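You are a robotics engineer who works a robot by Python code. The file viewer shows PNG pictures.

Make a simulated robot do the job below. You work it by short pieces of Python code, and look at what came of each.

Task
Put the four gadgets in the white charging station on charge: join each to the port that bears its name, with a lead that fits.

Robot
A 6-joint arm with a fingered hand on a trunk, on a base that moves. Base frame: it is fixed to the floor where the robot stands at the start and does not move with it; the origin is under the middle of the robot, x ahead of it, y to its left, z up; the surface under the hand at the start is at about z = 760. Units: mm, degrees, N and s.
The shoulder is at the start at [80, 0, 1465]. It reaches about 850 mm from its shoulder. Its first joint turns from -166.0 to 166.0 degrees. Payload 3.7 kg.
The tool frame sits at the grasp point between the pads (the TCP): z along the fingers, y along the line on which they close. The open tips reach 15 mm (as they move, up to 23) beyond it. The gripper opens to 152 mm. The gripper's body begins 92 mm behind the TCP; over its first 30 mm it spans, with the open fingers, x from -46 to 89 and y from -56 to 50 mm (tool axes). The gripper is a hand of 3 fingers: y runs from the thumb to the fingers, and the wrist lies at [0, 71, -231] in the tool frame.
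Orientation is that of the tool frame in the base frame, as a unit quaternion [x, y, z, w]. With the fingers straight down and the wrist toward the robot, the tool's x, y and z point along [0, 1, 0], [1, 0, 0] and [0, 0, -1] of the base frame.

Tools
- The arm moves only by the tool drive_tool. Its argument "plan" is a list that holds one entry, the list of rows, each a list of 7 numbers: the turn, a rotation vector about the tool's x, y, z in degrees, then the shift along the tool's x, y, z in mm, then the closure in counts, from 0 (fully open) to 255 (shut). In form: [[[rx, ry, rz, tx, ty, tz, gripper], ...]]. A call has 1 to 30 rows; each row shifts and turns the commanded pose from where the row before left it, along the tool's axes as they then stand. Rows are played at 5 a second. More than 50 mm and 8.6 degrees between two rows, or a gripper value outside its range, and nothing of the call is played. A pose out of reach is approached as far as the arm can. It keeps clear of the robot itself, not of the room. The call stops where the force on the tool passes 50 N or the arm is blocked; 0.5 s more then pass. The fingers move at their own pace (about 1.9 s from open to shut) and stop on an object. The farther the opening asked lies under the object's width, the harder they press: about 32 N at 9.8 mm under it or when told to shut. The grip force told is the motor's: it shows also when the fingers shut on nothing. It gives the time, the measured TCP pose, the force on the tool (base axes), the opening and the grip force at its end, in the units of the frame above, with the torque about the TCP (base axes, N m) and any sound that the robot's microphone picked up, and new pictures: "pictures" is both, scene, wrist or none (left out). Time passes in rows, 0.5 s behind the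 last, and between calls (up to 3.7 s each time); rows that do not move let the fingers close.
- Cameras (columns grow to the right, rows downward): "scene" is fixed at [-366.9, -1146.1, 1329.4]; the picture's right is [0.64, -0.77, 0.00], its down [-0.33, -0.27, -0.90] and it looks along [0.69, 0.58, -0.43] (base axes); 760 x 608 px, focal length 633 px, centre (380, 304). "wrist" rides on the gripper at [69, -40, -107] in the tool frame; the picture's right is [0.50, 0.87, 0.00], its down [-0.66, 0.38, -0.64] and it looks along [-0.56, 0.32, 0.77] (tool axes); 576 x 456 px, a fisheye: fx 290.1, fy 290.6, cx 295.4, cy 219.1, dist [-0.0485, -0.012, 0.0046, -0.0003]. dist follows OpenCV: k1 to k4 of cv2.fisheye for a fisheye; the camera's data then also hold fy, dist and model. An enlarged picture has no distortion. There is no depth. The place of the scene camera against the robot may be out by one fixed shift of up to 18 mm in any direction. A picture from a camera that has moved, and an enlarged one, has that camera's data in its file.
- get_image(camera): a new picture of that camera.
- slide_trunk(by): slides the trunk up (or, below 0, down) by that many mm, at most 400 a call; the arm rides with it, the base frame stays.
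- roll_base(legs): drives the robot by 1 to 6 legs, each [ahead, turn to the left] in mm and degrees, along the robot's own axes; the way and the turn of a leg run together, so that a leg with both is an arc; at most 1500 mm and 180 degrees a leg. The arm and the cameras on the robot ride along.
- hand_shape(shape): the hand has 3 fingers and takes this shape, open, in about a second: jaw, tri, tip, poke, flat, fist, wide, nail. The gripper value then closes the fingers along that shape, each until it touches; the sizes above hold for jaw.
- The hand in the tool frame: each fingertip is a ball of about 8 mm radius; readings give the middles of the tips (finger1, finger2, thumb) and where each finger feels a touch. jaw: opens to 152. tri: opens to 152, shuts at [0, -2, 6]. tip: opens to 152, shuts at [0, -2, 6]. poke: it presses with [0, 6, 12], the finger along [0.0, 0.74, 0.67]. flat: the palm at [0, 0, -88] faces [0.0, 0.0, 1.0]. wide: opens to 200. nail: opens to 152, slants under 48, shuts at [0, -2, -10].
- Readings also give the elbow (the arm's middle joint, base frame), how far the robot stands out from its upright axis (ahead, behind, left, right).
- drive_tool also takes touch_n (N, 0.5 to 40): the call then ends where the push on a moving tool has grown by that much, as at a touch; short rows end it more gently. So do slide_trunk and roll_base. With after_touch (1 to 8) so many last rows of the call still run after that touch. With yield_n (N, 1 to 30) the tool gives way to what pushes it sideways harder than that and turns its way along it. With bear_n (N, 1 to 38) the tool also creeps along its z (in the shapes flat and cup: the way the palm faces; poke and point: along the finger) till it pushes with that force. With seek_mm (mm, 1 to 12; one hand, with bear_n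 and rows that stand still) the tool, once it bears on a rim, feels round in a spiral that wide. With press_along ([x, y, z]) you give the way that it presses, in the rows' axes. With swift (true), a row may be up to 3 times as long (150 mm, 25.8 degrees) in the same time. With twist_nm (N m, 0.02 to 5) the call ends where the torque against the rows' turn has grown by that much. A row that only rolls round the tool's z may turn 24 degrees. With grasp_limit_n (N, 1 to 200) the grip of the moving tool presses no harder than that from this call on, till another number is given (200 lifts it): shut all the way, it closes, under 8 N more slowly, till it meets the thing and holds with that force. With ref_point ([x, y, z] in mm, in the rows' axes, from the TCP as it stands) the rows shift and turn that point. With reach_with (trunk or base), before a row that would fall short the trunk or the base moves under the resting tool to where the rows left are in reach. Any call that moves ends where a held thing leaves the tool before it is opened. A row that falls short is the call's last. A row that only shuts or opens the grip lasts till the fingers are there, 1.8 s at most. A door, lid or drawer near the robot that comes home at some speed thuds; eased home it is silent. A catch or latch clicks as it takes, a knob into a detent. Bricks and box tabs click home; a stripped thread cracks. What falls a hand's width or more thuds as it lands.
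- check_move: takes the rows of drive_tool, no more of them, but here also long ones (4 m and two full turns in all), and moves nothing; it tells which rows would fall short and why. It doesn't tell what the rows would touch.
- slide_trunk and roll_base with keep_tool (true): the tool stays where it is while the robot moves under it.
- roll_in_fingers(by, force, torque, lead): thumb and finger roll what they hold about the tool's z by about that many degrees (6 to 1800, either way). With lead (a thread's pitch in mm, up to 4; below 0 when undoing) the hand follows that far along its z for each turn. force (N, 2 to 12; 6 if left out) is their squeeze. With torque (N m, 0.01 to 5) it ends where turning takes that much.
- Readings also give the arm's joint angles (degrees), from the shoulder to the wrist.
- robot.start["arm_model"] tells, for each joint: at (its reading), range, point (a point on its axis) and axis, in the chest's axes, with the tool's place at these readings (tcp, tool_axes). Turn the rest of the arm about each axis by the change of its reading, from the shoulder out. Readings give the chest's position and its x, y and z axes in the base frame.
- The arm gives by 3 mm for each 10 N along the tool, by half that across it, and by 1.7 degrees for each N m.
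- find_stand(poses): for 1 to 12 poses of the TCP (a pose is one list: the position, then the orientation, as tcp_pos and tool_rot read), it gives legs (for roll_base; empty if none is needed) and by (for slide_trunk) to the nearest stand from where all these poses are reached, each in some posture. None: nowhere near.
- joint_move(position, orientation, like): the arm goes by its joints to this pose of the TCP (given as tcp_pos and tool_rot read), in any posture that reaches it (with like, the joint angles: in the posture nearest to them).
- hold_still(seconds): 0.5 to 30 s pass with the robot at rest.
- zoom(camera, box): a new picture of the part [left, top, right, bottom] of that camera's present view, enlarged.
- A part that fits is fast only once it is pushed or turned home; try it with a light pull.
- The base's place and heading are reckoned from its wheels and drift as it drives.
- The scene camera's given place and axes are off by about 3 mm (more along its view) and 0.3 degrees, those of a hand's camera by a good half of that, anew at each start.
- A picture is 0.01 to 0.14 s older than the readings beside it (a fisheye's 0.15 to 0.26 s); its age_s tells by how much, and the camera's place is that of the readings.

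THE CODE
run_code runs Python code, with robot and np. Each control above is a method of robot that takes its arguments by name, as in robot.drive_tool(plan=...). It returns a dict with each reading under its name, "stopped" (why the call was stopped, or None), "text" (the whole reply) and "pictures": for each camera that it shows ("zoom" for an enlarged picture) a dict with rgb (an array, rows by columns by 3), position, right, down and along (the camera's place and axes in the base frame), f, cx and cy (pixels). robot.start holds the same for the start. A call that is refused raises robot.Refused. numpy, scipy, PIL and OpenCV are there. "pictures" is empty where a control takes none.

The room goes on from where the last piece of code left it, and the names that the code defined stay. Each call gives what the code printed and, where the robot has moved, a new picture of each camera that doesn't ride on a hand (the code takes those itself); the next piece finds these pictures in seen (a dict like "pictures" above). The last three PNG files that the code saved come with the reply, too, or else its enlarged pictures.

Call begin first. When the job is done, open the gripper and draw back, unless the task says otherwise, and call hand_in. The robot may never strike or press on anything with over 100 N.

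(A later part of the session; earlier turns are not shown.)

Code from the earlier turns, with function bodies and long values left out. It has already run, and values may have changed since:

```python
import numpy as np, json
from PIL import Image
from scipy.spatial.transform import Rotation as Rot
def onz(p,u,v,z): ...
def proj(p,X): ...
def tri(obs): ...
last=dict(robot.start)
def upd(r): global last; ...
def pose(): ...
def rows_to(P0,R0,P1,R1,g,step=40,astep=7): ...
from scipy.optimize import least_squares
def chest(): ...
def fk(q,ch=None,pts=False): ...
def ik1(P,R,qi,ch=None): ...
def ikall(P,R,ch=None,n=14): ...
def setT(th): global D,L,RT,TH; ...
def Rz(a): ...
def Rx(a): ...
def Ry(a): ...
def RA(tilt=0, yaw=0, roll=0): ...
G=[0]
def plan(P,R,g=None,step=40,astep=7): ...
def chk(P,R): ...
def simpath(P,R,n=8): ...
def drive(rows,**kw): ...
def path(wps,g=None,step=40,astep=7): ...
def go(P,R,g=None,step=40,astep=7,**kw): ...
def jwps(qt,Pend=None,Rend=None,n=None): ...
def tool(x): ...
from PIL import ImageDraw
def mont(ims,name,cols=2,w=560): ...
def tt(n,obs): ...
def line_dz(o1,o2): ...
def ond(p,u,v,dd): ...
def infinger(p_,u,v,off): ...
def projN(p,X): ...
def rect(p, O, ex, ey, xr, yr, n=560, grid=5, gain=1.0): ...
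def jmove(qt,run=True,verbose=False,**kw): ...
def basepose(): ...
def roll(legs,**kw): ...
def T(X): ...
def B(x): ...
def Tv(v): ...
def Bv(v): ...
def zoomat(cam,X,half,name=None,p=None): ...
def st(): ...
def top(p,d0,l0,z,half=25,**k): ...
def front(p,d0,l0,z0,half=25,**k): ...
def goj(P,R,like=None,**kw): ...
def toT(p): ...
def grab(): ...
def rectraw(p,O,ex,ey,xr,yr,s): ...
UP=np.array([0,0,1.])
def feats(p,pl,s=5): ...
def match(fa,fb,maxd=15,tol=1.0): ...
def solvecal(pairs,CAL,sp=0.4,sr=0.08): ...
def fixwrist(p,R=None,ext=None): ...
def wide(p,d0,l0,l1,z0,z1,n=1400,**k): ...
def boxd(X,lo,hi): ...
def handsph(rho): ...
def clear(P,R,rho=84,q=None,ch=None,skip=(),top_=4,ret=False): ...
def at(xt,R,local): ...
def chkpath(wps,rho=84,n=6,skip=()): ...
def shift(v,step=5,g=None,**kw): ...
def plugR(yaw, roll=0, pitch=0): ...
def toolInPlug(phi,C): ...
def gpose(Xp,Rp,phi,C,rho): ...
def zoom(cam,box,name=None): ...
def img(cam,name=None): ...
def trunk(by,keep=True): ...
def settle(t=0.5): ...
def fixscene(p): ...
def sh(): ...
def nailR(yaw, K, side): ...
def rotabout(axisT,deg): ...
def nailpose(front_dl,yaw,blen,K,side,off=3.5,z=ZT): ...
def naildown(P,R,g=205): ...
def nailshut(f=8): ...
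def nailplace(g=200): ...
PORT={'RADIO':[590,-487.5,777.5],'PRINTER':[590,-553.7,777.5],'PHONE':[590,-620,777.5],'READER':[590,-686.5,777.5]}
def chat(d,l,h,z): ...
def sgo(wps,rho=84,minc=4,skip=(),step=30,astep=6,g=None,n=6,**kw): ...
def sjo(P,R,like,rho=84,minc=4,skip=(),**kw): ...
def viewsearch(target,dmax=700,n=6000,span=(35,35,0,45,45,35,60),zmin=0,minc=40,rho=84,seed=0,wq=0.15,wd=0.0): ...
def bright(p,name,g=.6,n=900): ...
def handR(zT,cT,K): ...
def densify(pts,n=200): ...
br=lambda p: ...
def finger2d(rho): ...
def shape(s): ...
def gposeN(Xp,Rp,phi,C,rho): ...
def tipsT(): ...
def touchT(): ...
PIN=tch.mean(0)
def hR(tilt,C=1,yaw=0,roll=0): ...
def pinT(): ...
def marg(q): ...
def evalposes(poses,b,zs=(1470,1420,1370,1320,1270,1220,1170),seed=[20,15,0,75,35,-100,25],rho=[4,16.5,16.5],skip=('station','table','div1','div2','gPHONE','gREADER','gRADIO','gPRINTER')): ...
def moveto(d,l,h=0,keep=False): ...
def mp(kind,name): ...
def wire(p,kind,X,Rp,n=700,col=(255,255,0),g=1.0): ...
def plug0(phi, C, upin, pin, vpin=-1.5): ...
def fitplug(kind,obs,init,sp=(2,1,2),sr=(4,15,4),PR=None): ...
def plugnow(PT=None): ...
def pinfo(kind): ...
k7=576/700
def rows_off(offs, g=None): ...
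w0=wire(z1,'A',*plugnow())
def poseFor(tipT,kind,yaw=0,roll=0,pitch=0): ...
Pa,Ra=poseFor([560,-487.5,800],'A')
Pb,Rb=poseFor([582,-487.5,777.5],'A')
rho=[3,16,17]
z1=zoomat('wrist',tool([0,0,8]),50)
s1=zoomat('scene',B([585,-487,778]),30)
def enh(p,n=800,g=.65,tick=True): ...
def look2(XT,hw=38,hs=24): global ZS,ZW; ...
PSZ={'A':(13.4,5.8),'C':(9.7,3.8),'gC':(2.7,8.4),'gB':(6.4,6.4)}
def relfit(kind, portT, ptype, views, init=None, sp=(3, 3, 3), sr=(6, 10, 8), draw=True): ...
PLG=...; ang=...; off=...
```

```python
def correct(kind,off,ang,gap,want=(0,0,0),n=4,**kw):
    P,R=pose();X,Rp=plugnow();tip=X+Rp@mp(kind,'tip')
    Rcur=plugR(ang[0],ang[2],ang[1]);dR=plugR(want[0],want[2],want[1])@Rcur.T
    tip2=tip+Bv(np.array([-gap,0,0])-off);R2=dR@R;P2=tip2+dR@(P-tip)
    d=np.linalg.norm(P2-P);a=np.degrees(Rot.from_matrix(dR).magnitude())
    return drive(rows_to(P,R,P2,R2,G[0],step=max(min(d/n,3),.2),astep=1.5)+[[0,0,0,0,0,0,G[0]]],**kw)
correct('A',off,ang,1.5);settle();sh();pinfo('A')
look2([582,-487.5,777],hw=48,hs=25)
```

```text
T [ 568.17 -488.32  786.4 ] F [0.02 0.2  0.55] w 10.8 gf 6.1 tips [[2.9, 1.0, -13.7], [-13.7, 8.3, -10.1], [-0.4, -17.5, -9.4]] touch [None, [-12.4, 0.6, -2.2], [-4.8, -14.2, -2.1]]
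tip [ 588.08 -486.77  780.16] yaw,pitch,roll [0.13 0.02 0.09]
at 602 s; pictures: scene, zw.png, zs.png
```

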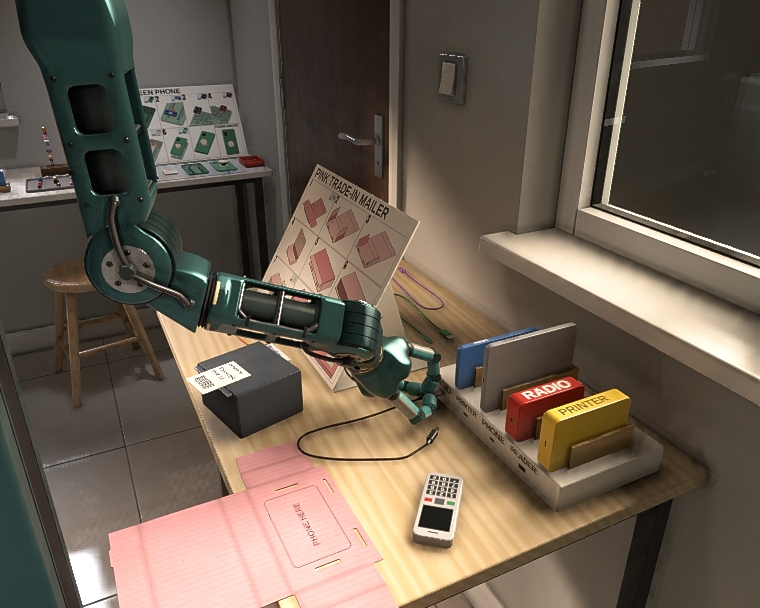

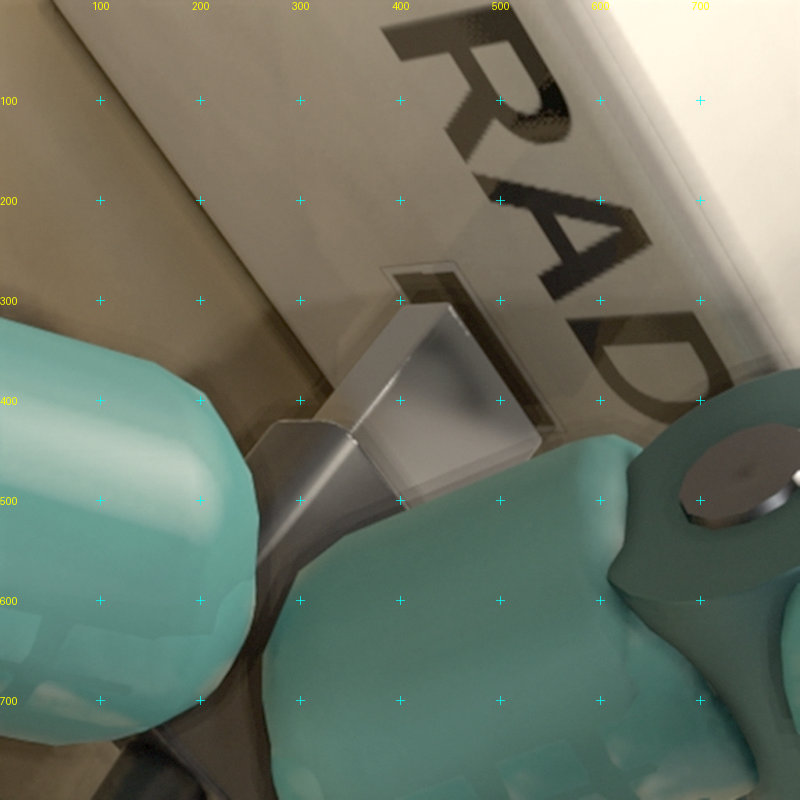

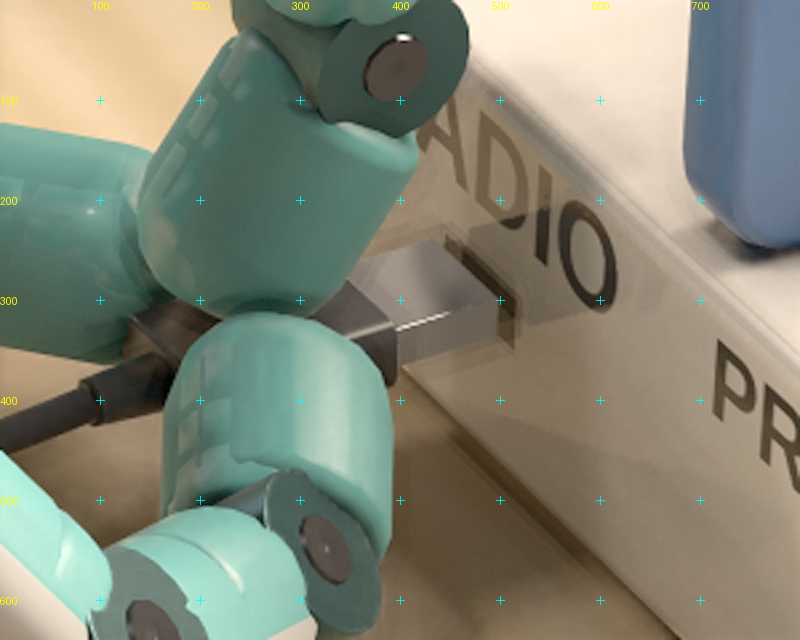

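```python
PLG,off,ang=relfit('A',PORT['RADIO'],'A',[(ZW,dict(bl=(391,273),tl=(454,273),tr=(547,427)),dict(tip_bl=(402,304),tip_tl=(449,303),tip_tr=(541,439),L_tl=(351,432),L_bl=(313,419))),
 (ZS,dict(tl=(445,233),tr=(516,299),br=(514,349)),dict(tip_tl=(434,239),tip_tr=(498,299),tip_br=(497,338),L_tr=(396,328),L_br=(398,365),L_tl=(349,266),relief=(90,402)))],sr=(3,3,3))
```

```text
tip-port [-1.81 -0.3   1.05] yaw,pitch,roll [-0.67  0.3  -0.37] maxres 3.6 camoff [array([ 0.76,  1.31, -0.62]), array([-0.51, -0.04, -0.4 ])]
at 602 s; pictures: m.png
```

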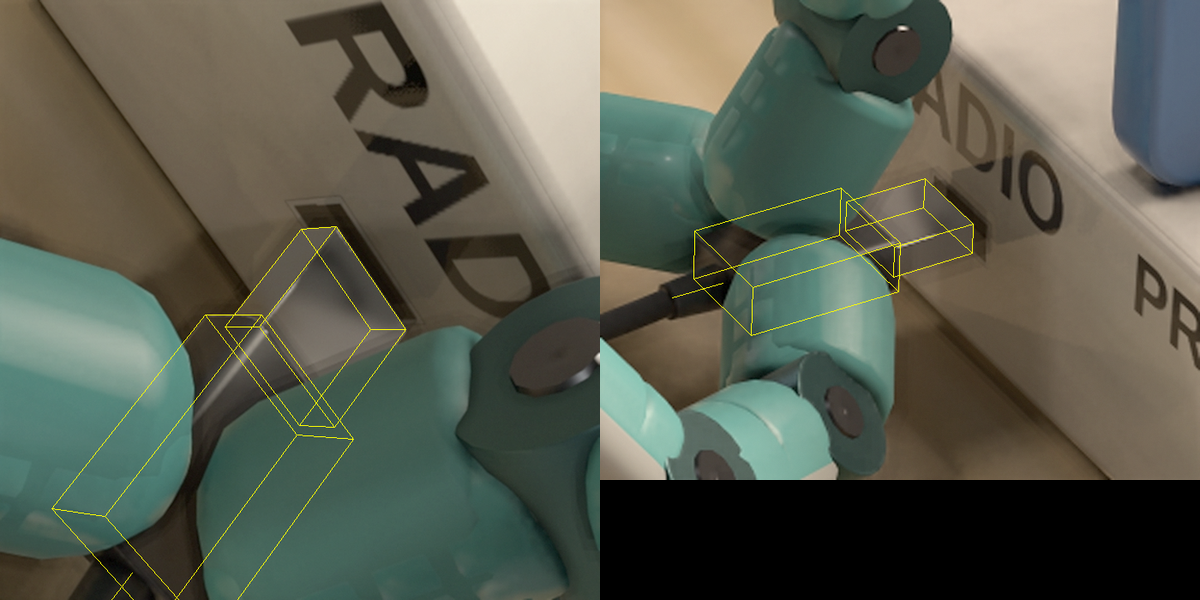

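```python
shift([0.3,0.3,-1.0],step=.4);settle();pinfo('A')
r=shift([7,0,0],step=.5,touch_n=2.5);settle();sh();pinfo('A')
look2([582,-487.5,777],hw=48,hs=25)
```

```text
tip [ 588.   -487.37  777.57] yaw,pitch,roll [-0.71  0.34 -0.46]
STOP: stopped in row 10: the force on the tool changed by as much as was asked; the commanded pose now lies on the row's line, as far along as the tool got []
T [ 572.15 -488.41  785.1 ] F [ 0.02 -1.25  0.07] w 9.6 gf 6.4 tips [[0.7, 1.0, -13.5], [-14.0, 7.6, -9.2], [-0.7, -16.4, -9.2]] touch [None, [-11.4, 1.4, -2.6], [-4.9, -11.9, -1.6]]
tip [ 592.19 -487.94  777.28] yaw,pitch,roll [-0.75  0.39 -0.56]
at 607 s; pictures: scene, zw.png, zs.png
```

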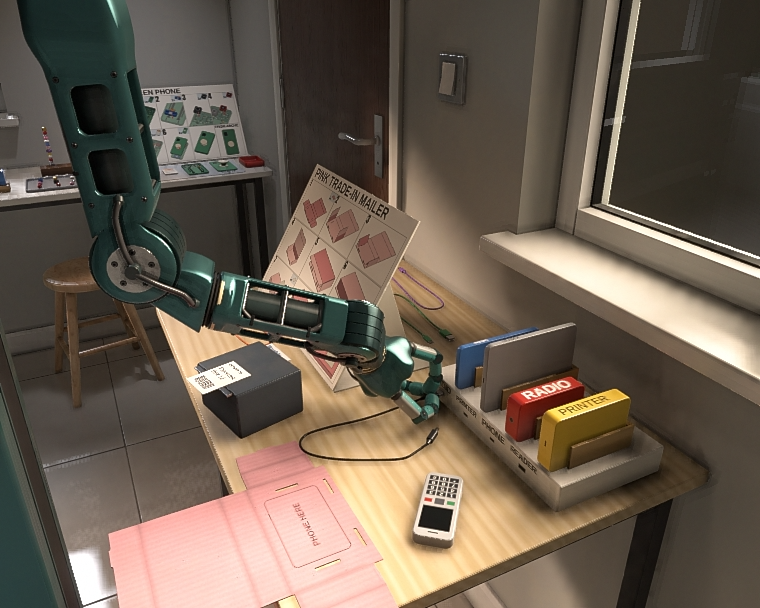

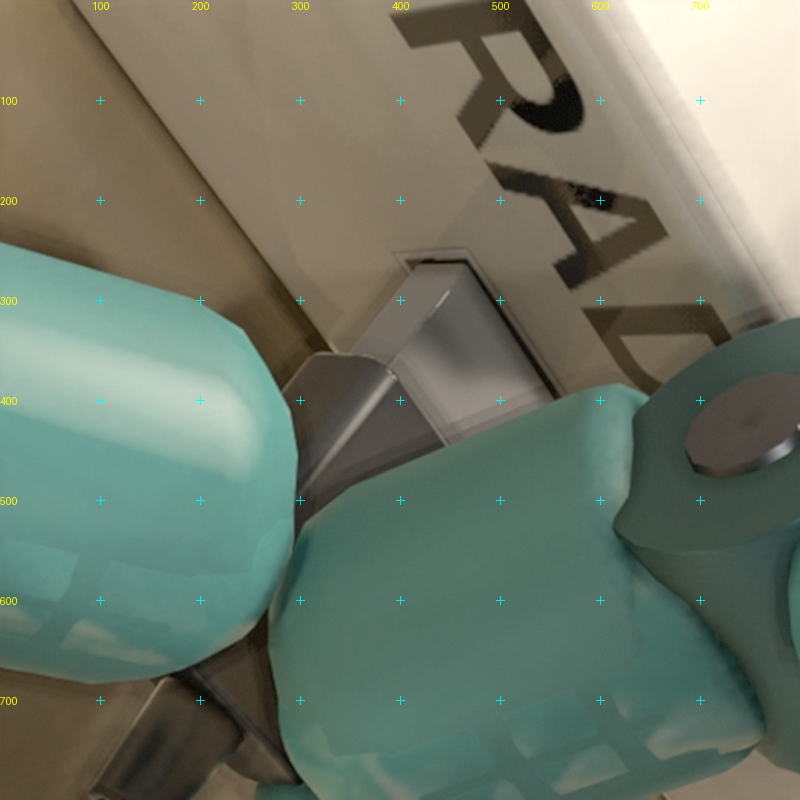

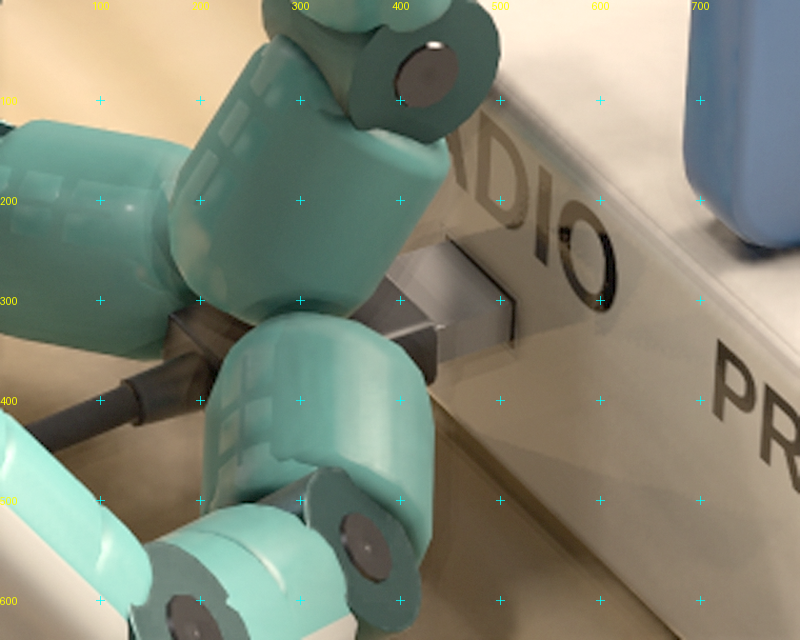

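```python
def push(n,step=1.5,fmax=8,kind='A',comp=True):
    for i in range(n):
        F=Tv(last.get('mean force',last['wrist_force']))
        lat=np.clip(F[1:]*.15,-.4,.4)*(np.abs(F[1:])>.8) if comp else np.zeros(2)
        r=shift([step,*lat],step=.5,touch_n=fmax);r=settle()
        X,Rp=plugnow();F=Tv(last['mean force'])
        print(T(X+Rp@mp(kind,'tip')),'F',F,'gf',last['grip_force'],last.get('touch'),[ (k,r[k]) for k in r if 'sound' in k or 'hear' in k])
        if F[0]<-fmax*.8: break
push(7)
look2([582,-487.5,777],hw=48,hs=25)
```

```text
[ 593.15 -487.15  776.07] F [-2.14  0.29 -0.28] gf 8.7 [None, [-12.4, 1.9, -1.8], [-5.1, -12.4, -1.9]] []
[ 594.96 -487.77  776.87] F [-3.61  0.24  0.2 ] gf 13.8 [None, [-12.9, 2.2, -2.2], [-4.5, -12.1, -2.2]] []
[ 594.93 -487.05  775.32] F [-4.73  0.27 -0.19] gf 13.4 [None, [-12.5, 2.3, -2.2], [-4.9, -12.2, -1.7]] []
[ 596.72 -485.16  775.72] F [-4.43 -0.55  0.26] gf 14.1 [None, [-12.4, 2.7, -1.8], [-5.0, -11.5, -2.2]] []
[ 597.26 -485.14  775.92] F [-5.63 -0.43 -0.26] gf 14.0 [None, [-11.9, 1.9, -2.7], [-4.8, -11.9, -2.1]] []
[ 597.67 -487.8   776.52] F [-3.52 -0.69 -0.38] gf 13.7 [None, [-11.0, 1.8, -4.3], [-4.9, -12.5, -4.7]] []
[ 597.76 -487.73  776.2 ] F [-5.78 -1.13  0.47] gf 13.3 [None, [-10.7, 2.8, -3.5], [-4.2, -11.8, -4.0]] []
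at 617 s; pictures: scene, zw.png, zs.png
```

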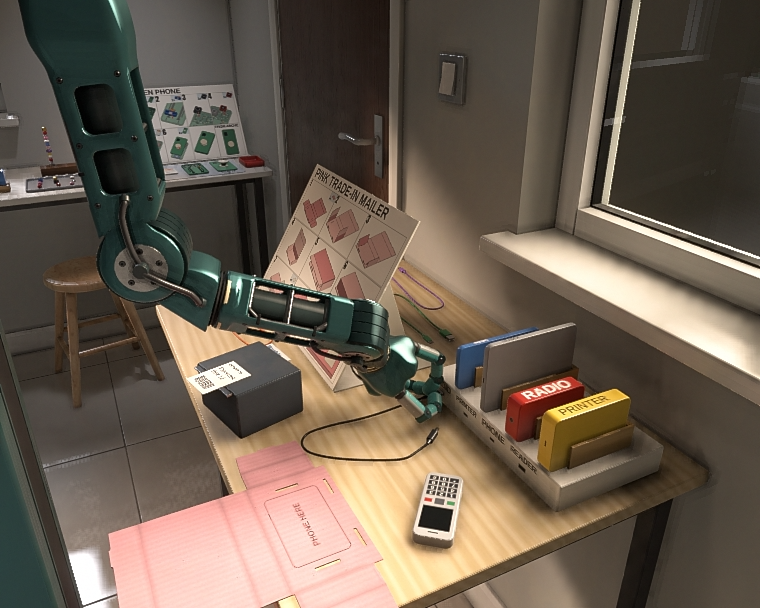

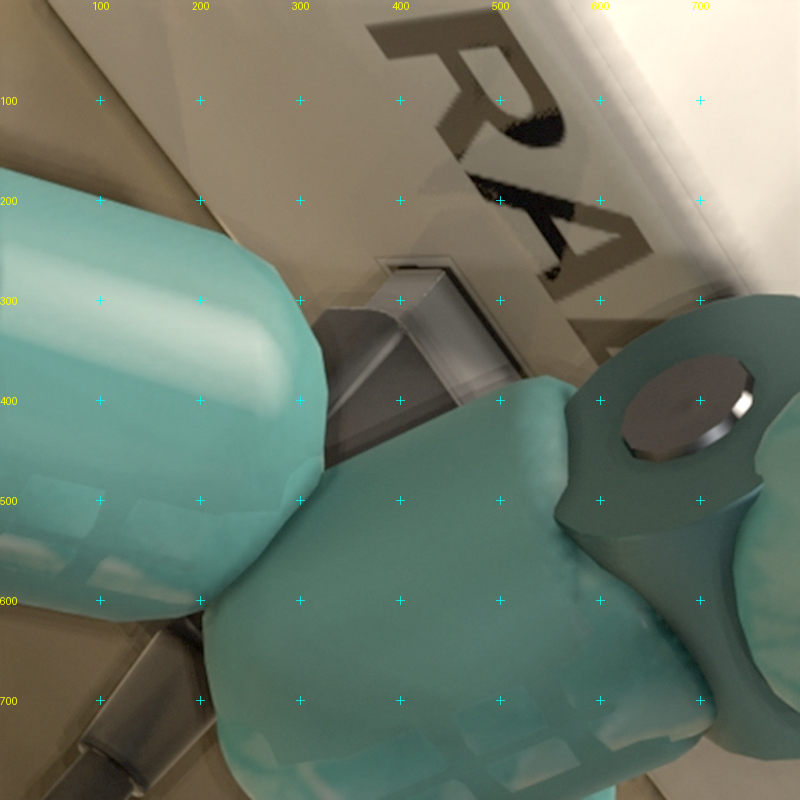

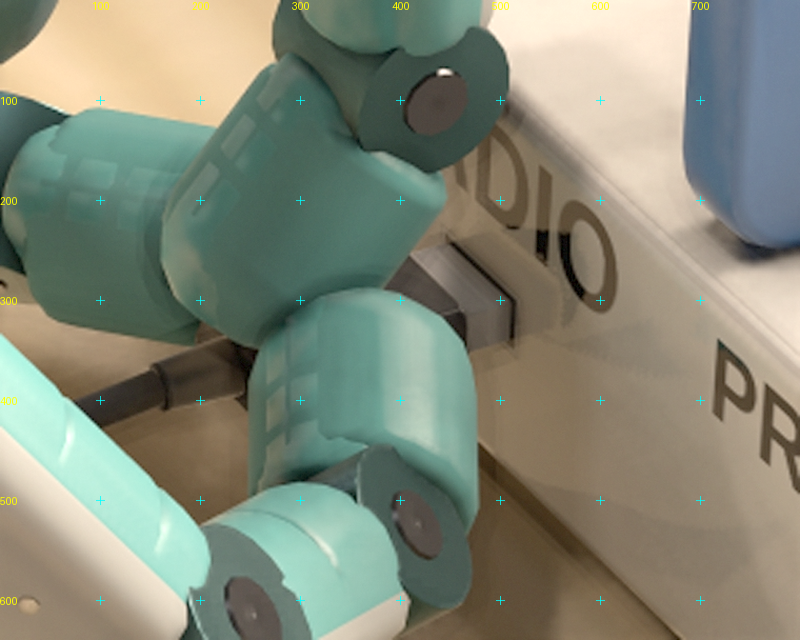

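```python
drive([[0,0,0,0,0,0,255]]*2,grasp_limit_n=22)
push(6,fmax=12)
look2([582,-487.5,777],hw=48,hs=25)
```

```text
[ 598.23 -486.04  774.19] F [-7.9  -1.93  0.96] gf 22.3 [[-15.5, -9.5, -16.2], [-11.8, 2.7, -3.5], [-3.8, -11.7, -2.9]] []
[ 598.43 -486.08  774.22] F [-10.35  -1.41   0.33] gf 21.9 [None, [-11.7, 1.6, -4.1], [-4.3, -11.7, -3.1]] []
at 620 s; pictures: scene, zw.png, zs.png
```

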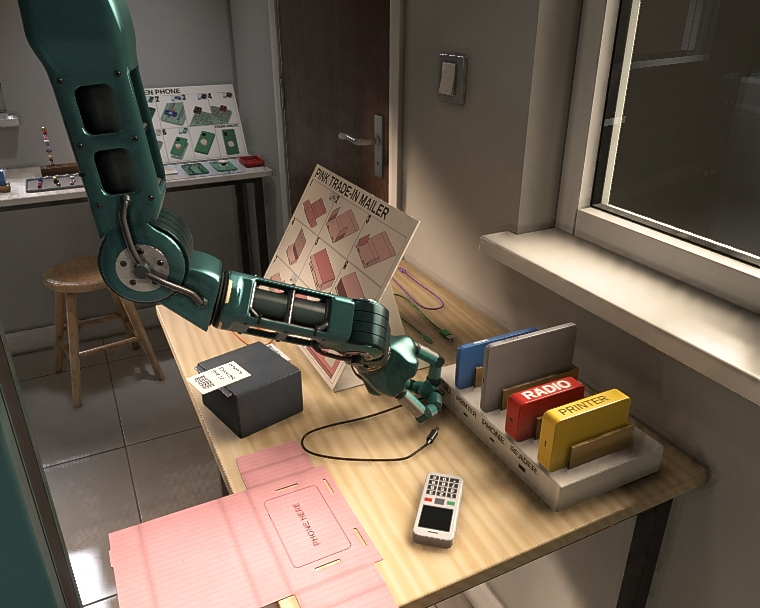

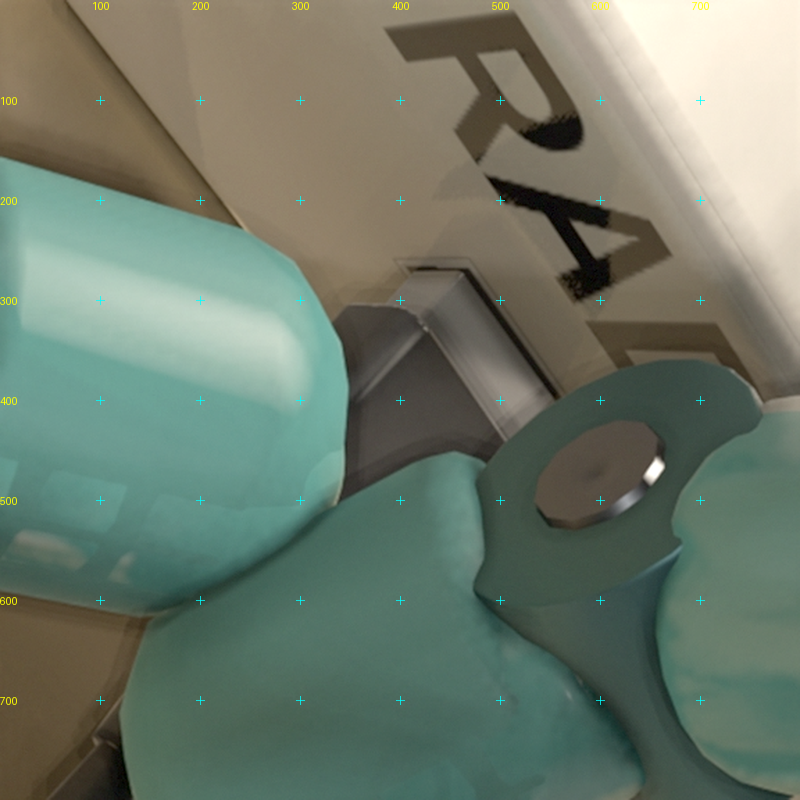

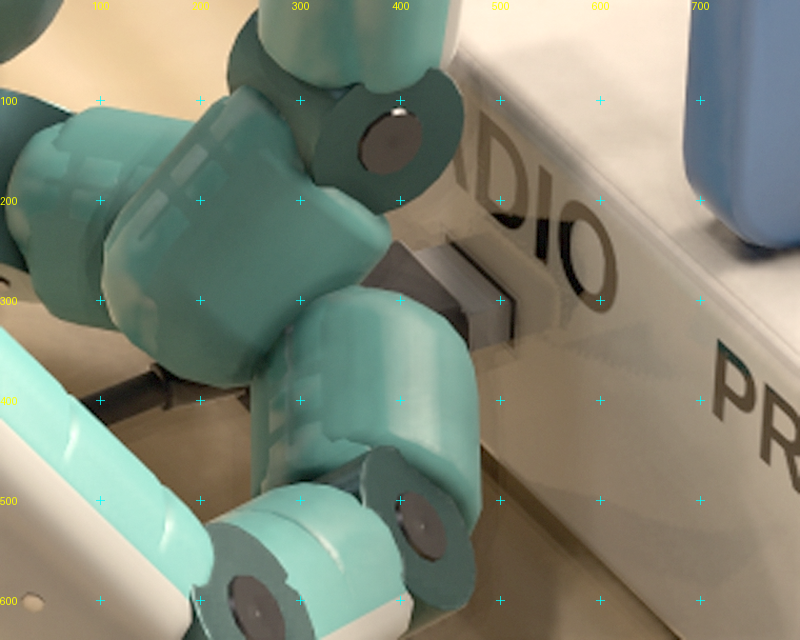

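```python
shift([-2.5,0,0],step=.5);settle();sh()
G[0]=208;drive([[0,0,0,0,0,0,208]]*4,grasp_limit_n=8);settle();sh()
look2([582,-487.5,777],hw=48,hs=25)
```

```text
T [ 578.43 -487.04  782.6 ] F [-6.62  0.68 -0.39] w 6.6 gf 22.4 tips [[-9.0, -5.1, -21.6], [-12.5, 8.0, -10.4], [0.1, -15.7, -10.6]] touch [None, [-11.6, 2.3, -3.7], [-3.9, -11.6, -2.8]]
T [ 577.92 -488.58  784.8 ] F [-3.45  0.25  1.79] w 28.3 gf 0.1 tips [[20.2, 10.6, -10.2], [-20.4, 11.1, -10.4], [-0.9, -22.1, -10.0]] touch [[18.3, 10.8, -1.5], None, None]
at 626 s; pictures: scene, zw.png, zs.png
```

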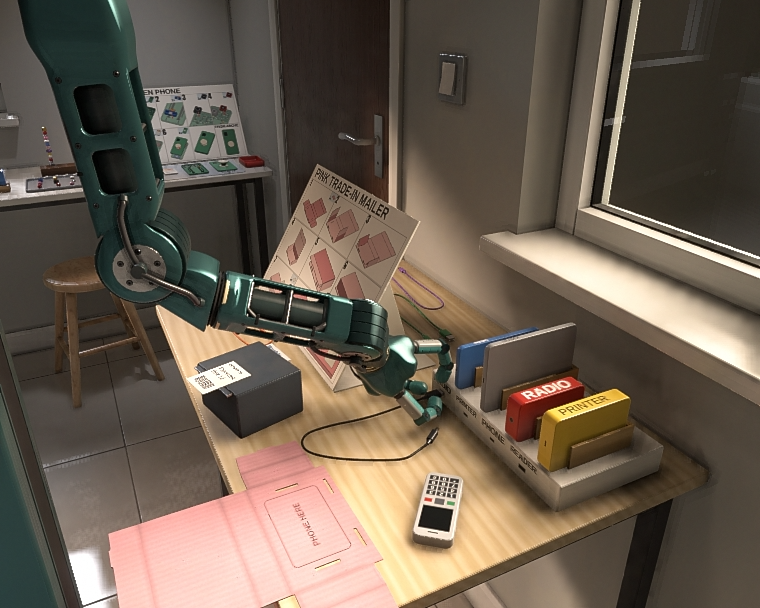

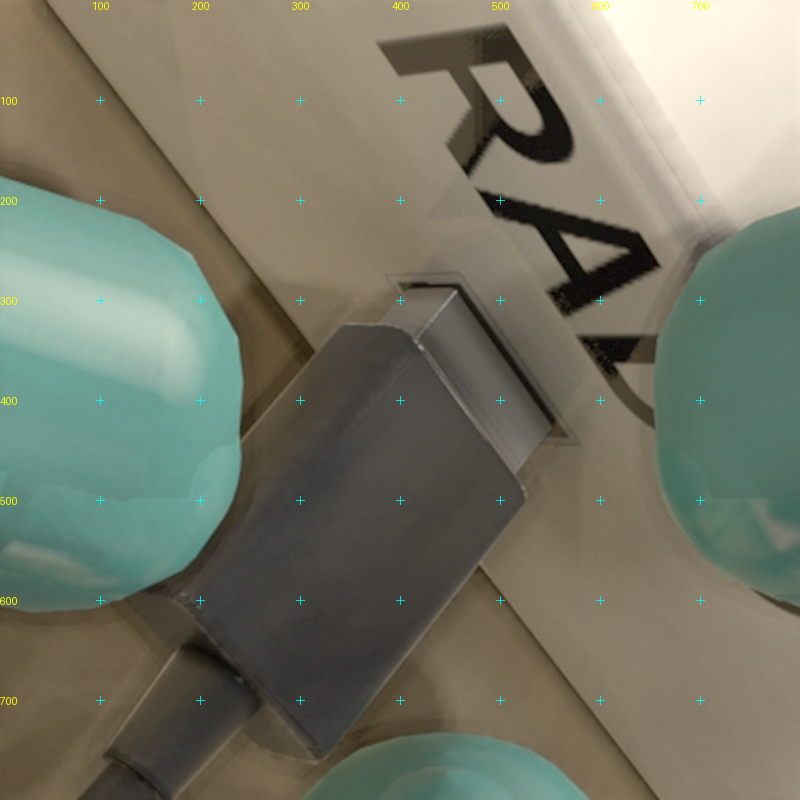

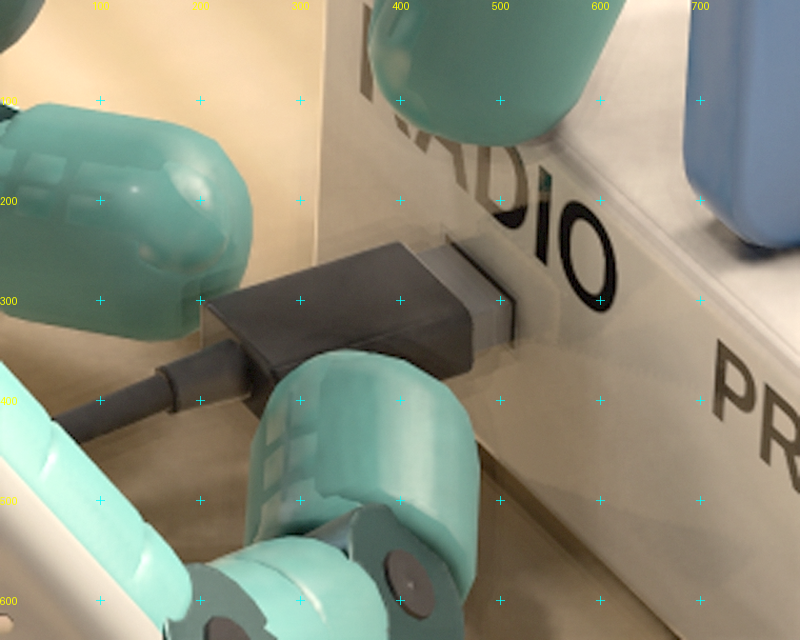

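```python
shift([-8,0,0],step=2);settle();sh();print(tipsT())
def gapimg(portT,name=None,half=14):
    s=zoomat('scene',B(np.array(portT)-[8,0,0]),half);return s
tp=tipsT();mid=(tp[1]+tp[2])/2
# rear face of the plug at about d=563.5
shift([563.5-13-mid[0]-3.2,-487.5-mid[1],778.3-3.8-mid[2]],step=2);settle()
G[0]=241;drive([[0,0,0,0,0,0,241]]*4,grasp_limit_n=8);settle();sh();print(tipsT())
look2([570,-487.5,777],hw=55,hs=28)
```

```text
T [ 574.63 -488.07  783.6 ] F [-0.24  0.23  0.72] w 28.3 gf 0.1 tips [[20.1, 11.2, -9.3], [-20.4, 11.1, -10.4], [-0.9, -22.1, -10.0]] touch None
[[ 582.07 -488.56  807.27]
 [ 558.24 -507.28  780.38]
 [ 560.02 -468.83  781.3 ]]
T [ 564.13 -487.6   776.8 ] F [-0.62 -0.22  0.41] w 8.8 gf 0.0 tips [[10.5, 5.3, -9.9], [-10.5, 6.1, -10.2], [0.0, -14.2, -9.8]] touch None
[[ 563.99 -487.37  792.17]
 [ 552.08 -497.81  778.35]
 [ 552.45 -474.96  777.92]]
at 632 s; pictures: scene, zw.png, zs.png
```

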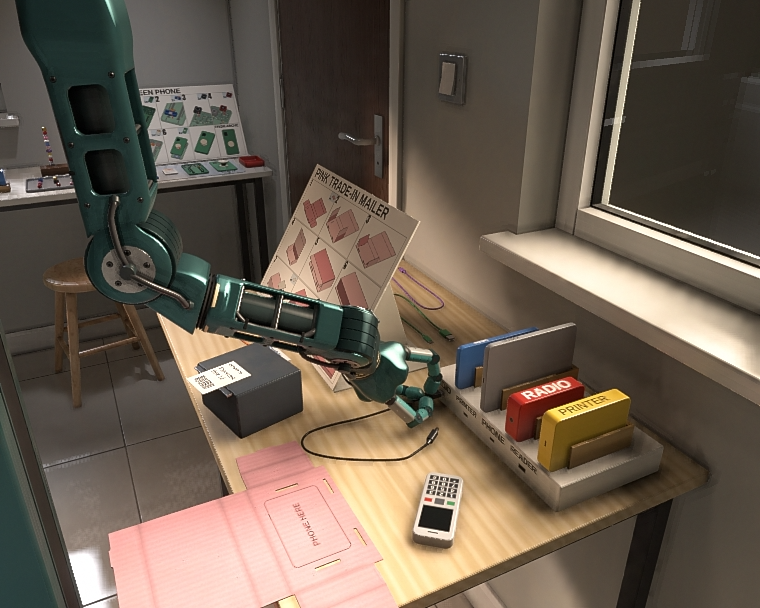

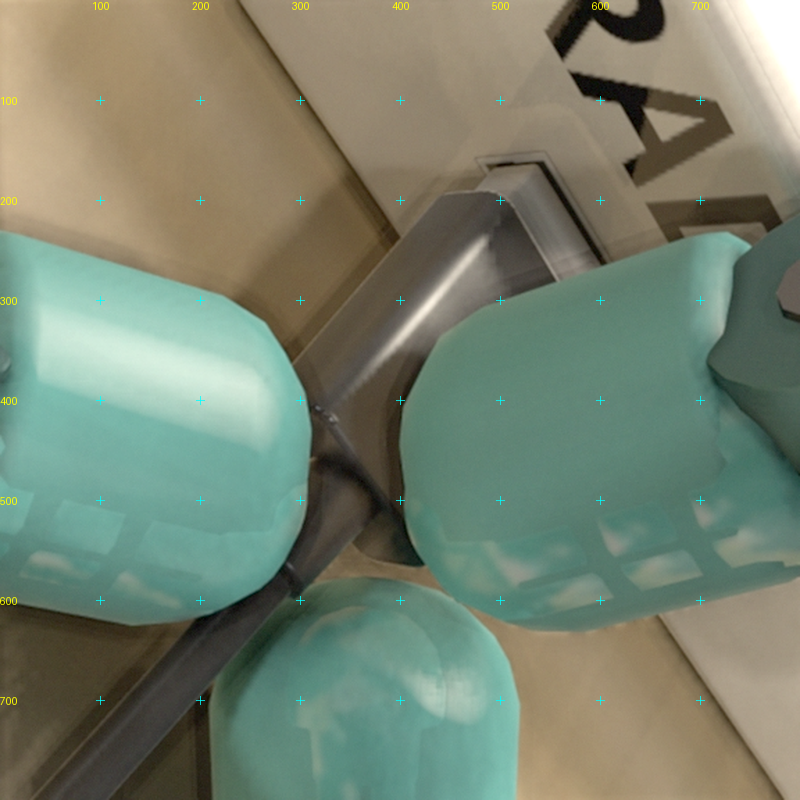

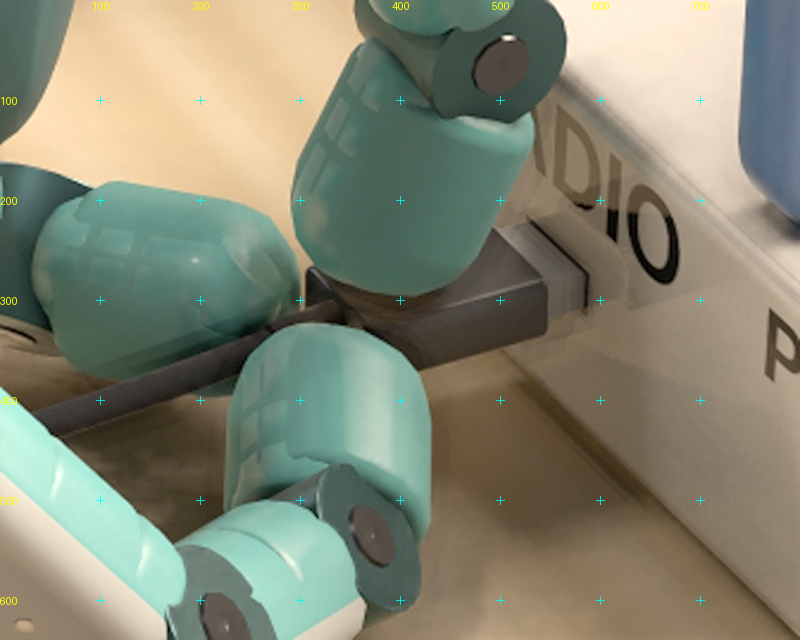

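```python
import time
from PIL import Image
S=img('scene');W=img('wrist')
Image.fromarray(S['rgb']).save('s.png');Image.fromarray(W['rgb']).resize((1152,912)).save('w.png')
z=zoomat('scene',B([560,-560,800]),170);enh(z).save('z.png')
st();sh()
```

```text
T [ 564.13 -487.6   776.8 ] zdir [ 0.77 -0.01 -0.64] ydir [ 0.29 -0.89  0.36] F [-0.89  0.04 -0.7 ] w 8.8 gf 0.0 q [17.7, -4.9, 0.0, 74.4, 47.7, -62.7, 9.1]
T [ 564.13 -487.6   776.8 ] F [-0.62 -0.22  0.41] w 8.8 gf 0.0 tips [[10.5, 5.3, -9.9], [-10.5, 6.1, -10.2], [0.0, -14.2, -9.8]] touch None
at 632 s; pictures: s.png, w.png, z.png
```

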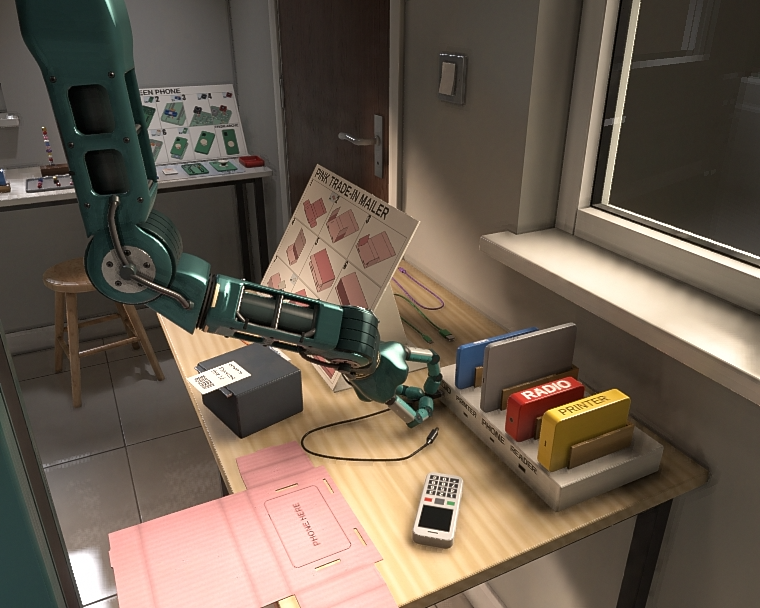

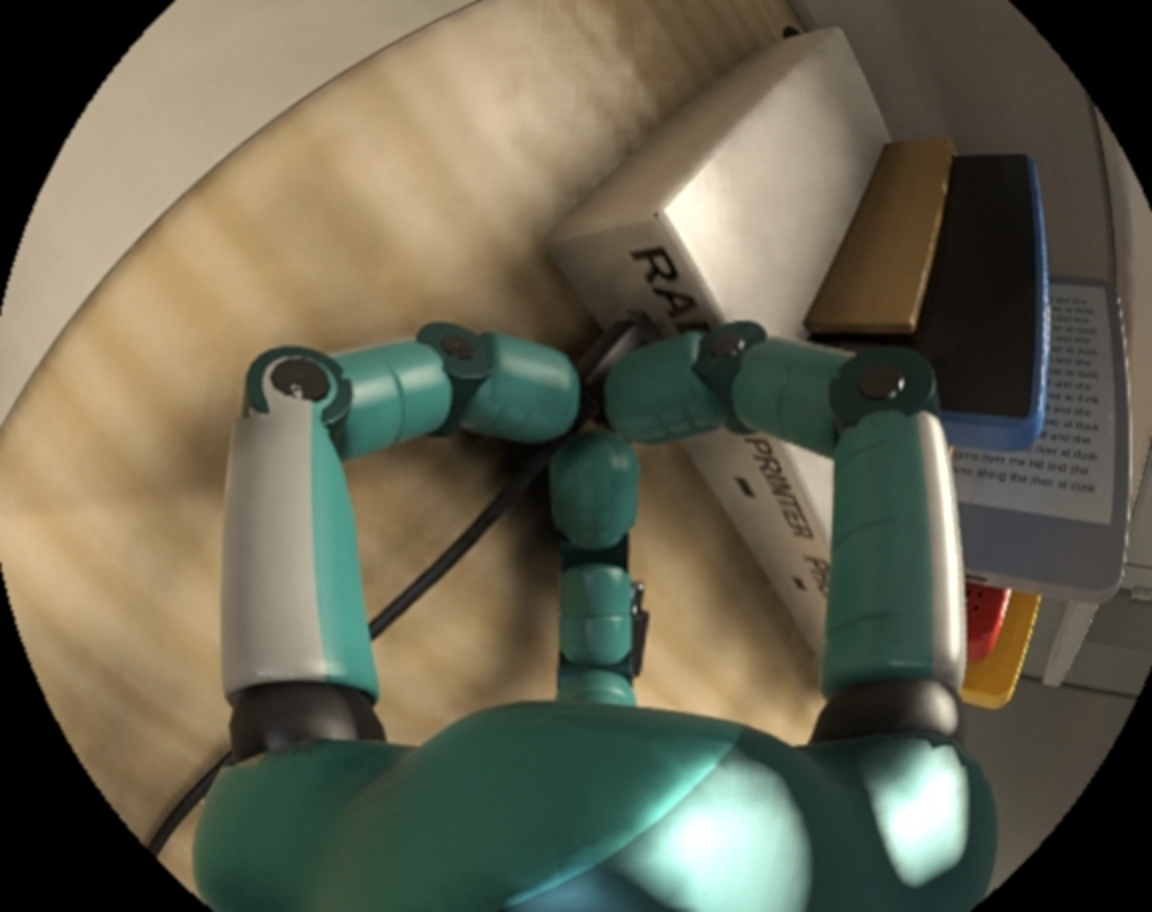

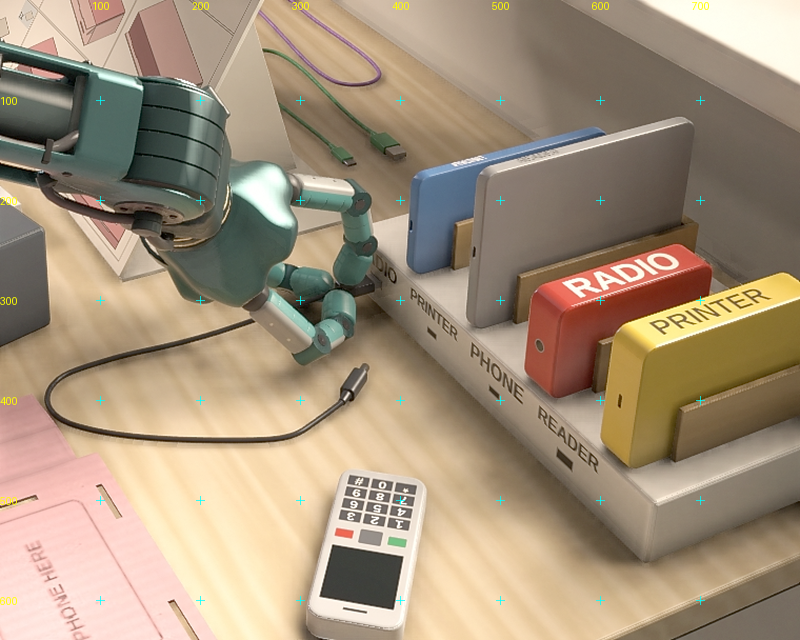

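```python
z0=zoomat('scene',B([580,-490,778]),22);w0=zoomat('wrist',B([582,-487,778]),45)
def nudge(v,fmax,step=.5):
    r=shift(v,step=step,touch_n=fmax);s1=[(k,r[k]) for k in r if 'sound' in k or 'hear' in k];r2=settle()
    print(T(last['tcp_pos']),'F',Tv(last['mean force']),'w',last['grip_width'],'gf',last['grip_force'],touchT(),r['stopped'],s1,[(k,r2[k]) for k in r2 if 'sound' in k or 'hear' in k])
    return Tv(last['mean force'])
for i in range(6):
    F=nudge([1.5,0,0],10)
    if F[0]<-9: break
z1=zoomat('scene',B([580,-490,778]),22);w1=zoomat('wrist',B([582,-487,778]),45)
mont([enh(z0),enh(z1),enh(w0),enh(w1)],'m',w=700)
```

```text
[ 564.32 -486.31  778.  ] F [-2.3   0.07 -0.05] w 8.5 gf 0.0 [None, array([ 561.76, -493.75,  777.84]), array([ 562.52, -479.33,  778.87])] None [] []
[ 564.58 -486.42  777.4 ] F [-5.3  -0.12 -0.35] w 8.6 gf 0.0 [None, array([ 562.28, -493.9 ,  777.22]), array([ 562.24, -479.36,  777.78])] None [] []
[ 564.62 -484.54  777.9 ] F [-7.45 -0.24 -0.33] w 8.0 gf 0.0 [None, array([ 562.4 , -492.03,  777.66]), array([ 562.39, -477.2 ,  778.88])] None [] []
[ 564.98 -484.6   777.8 ] F [-8.54 -0.87 -0.6 ] w 8.7 gf 0.1 [None, array([ 562.2 , -492.52,  778.31]), array([ 562.92, -477.52,  778.84])] None [] []
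[ 565.07 -484.56  777.8 ] F [-10.3   -1.26  -0.32] w 8.7 gf 0.0 [None, array([ 562.73, -492.44,  778.05]), array([ 562.97, -476.64,  778.16])] None [] []
at 639 s; pictures: scene, m.png
```

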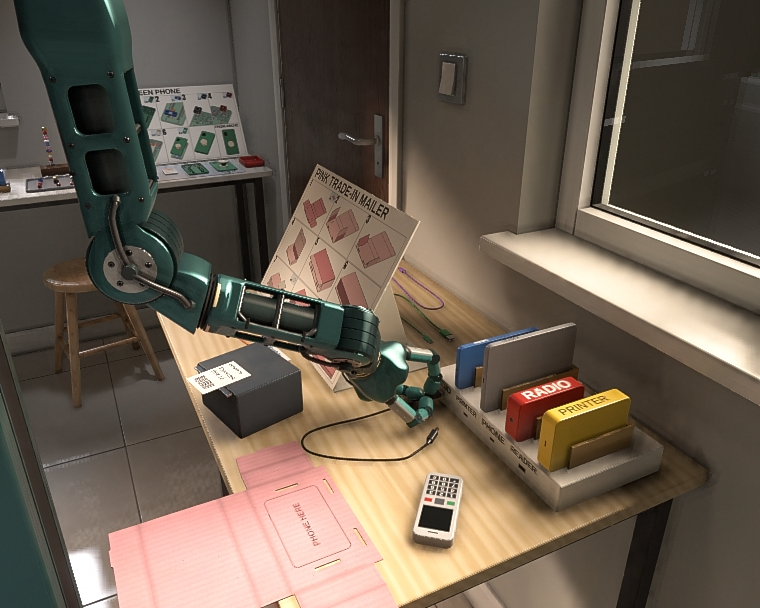

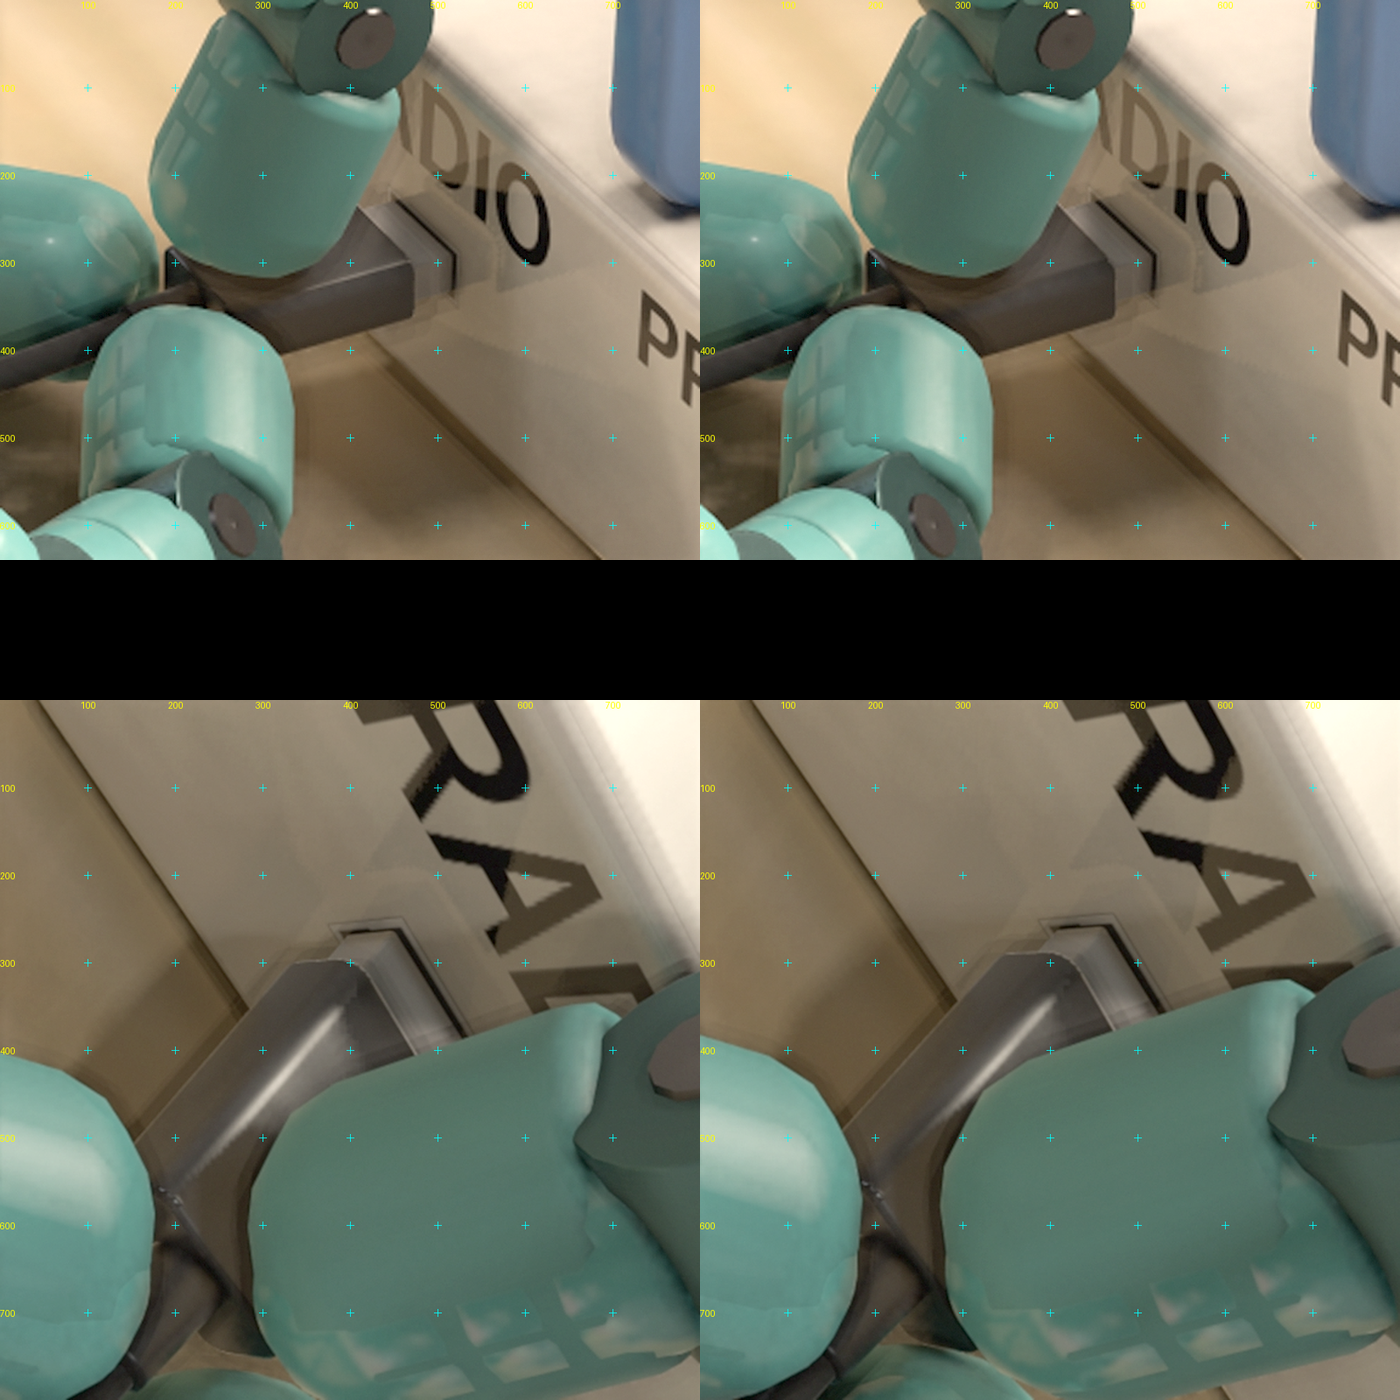

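```python
for i in range(7):
    F=nudge([1.2,-.15,0],10)
    if F[0]<-17.5: break
z1=zoomat('scene',B([580,-490,778]),22);w1=zoomat('wrist',B([582,-487,778]),45)
mont([enh(z0),enh(z1),enh(w0),enh(w1)],'m',w=700);print(last['text'])
```

```text
[ 564.54 -485.34  776.8 ] F [-12.55  -0.16  -0.06] w 8.3 gf 0.1 [None, array([ 562.63, -493.31,  777.07]), array([ 562.34, -478.54,  777.85])] None [] []
[ 564.57 -485.65  776.7 ] F [-13.82  -1.41   0.28] w 7.7 gf 0.0 [None, array([ 561.85, -493.01,  776.33]), array([ 562.83, -477.25,  777.18])] None [] []
[ 565.31 -486.09  775.5 ] F [-15.94  -1.24   0.41] w 9.1 gf 0.1 [None, array([ 561.7 , -493.11,  776.42]), array([ 563.27, -477.68,  776.23])] None [] []
heard snap
[ 569.55 -485.52  776.8 ] F [-12.63  -0.8    0.54] w 8.2 gf 0.1 [None, array([ 566.73, -493.46,  776.78]), array([ 567.36, -477.35,  776.76])] None [('heard', 'snap')] []
[ 569.68 -485.57  776.8 ] F [-14.07  -0.35   0.61] w 8.2 gf 0.0 [None, array([ 566.66, -492.96,  777.17]), array([ 568.24, -478.33,  777.2 ])] None [] []
[ 569.77 -485.53  776.7 ] F [-15.25   0.51   1.07] w 8.2 gf 0.2 [None, array([ 566.83, -493.67,  775.75]), array([ 567.44, -478.23,  778.53])] None [] []
[ 569.85 -485.71  776.9 ] F [-16.42   0.69   0.14] w 8.5 gf 0.3 [None, array([ 567.42, -493.58,  776.24]), array([ 568.63, -478.33,  777.73])] None [] []
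clock: 649.2
tcp_pos: [298.6, -689.8, 776.9]
tool_rot: [0.906, 0.029, 0.379, 0.186]
wrist_force: [-14.1, 7.5, -0.1]
mean force: [-14.72, 7.31, 0.14]
wrist_torque: [-0.06, 0.0, 0.07]
grip_width: 8.5
grip_force: 0.3
shape: nail
fingertips: [[10.5, 5.3, -9.9], [-10.8, 5.6, -9.6], [0.2, -12.7, -10.0]]
touch: [-, [-5.5, 6.0, -1.4], [3.3, -6.6, -1.5]]
joint angles: [17.2, -3.3, 0.0, 72.6, 47.5, -62.9, 9.8]
elbow: [-43.1, -532.0, 1072.5]
trunk travel left (down, up): [-778.0, 62.0]
robot x, y, heading: [-128.1, -490.3, -23.7]
stands out: [493.0, 268.0, 304.0, 304.0]
chest position: [-131.6, -488.1, 1418.3]
chest axes: [[0.9171, -0.3986, 0.0025], [0.3986, 0.9171, -0.0001], [-0.0023, 0.0011, 1.0]]
at 649 s; pictures: scene, m.png
```

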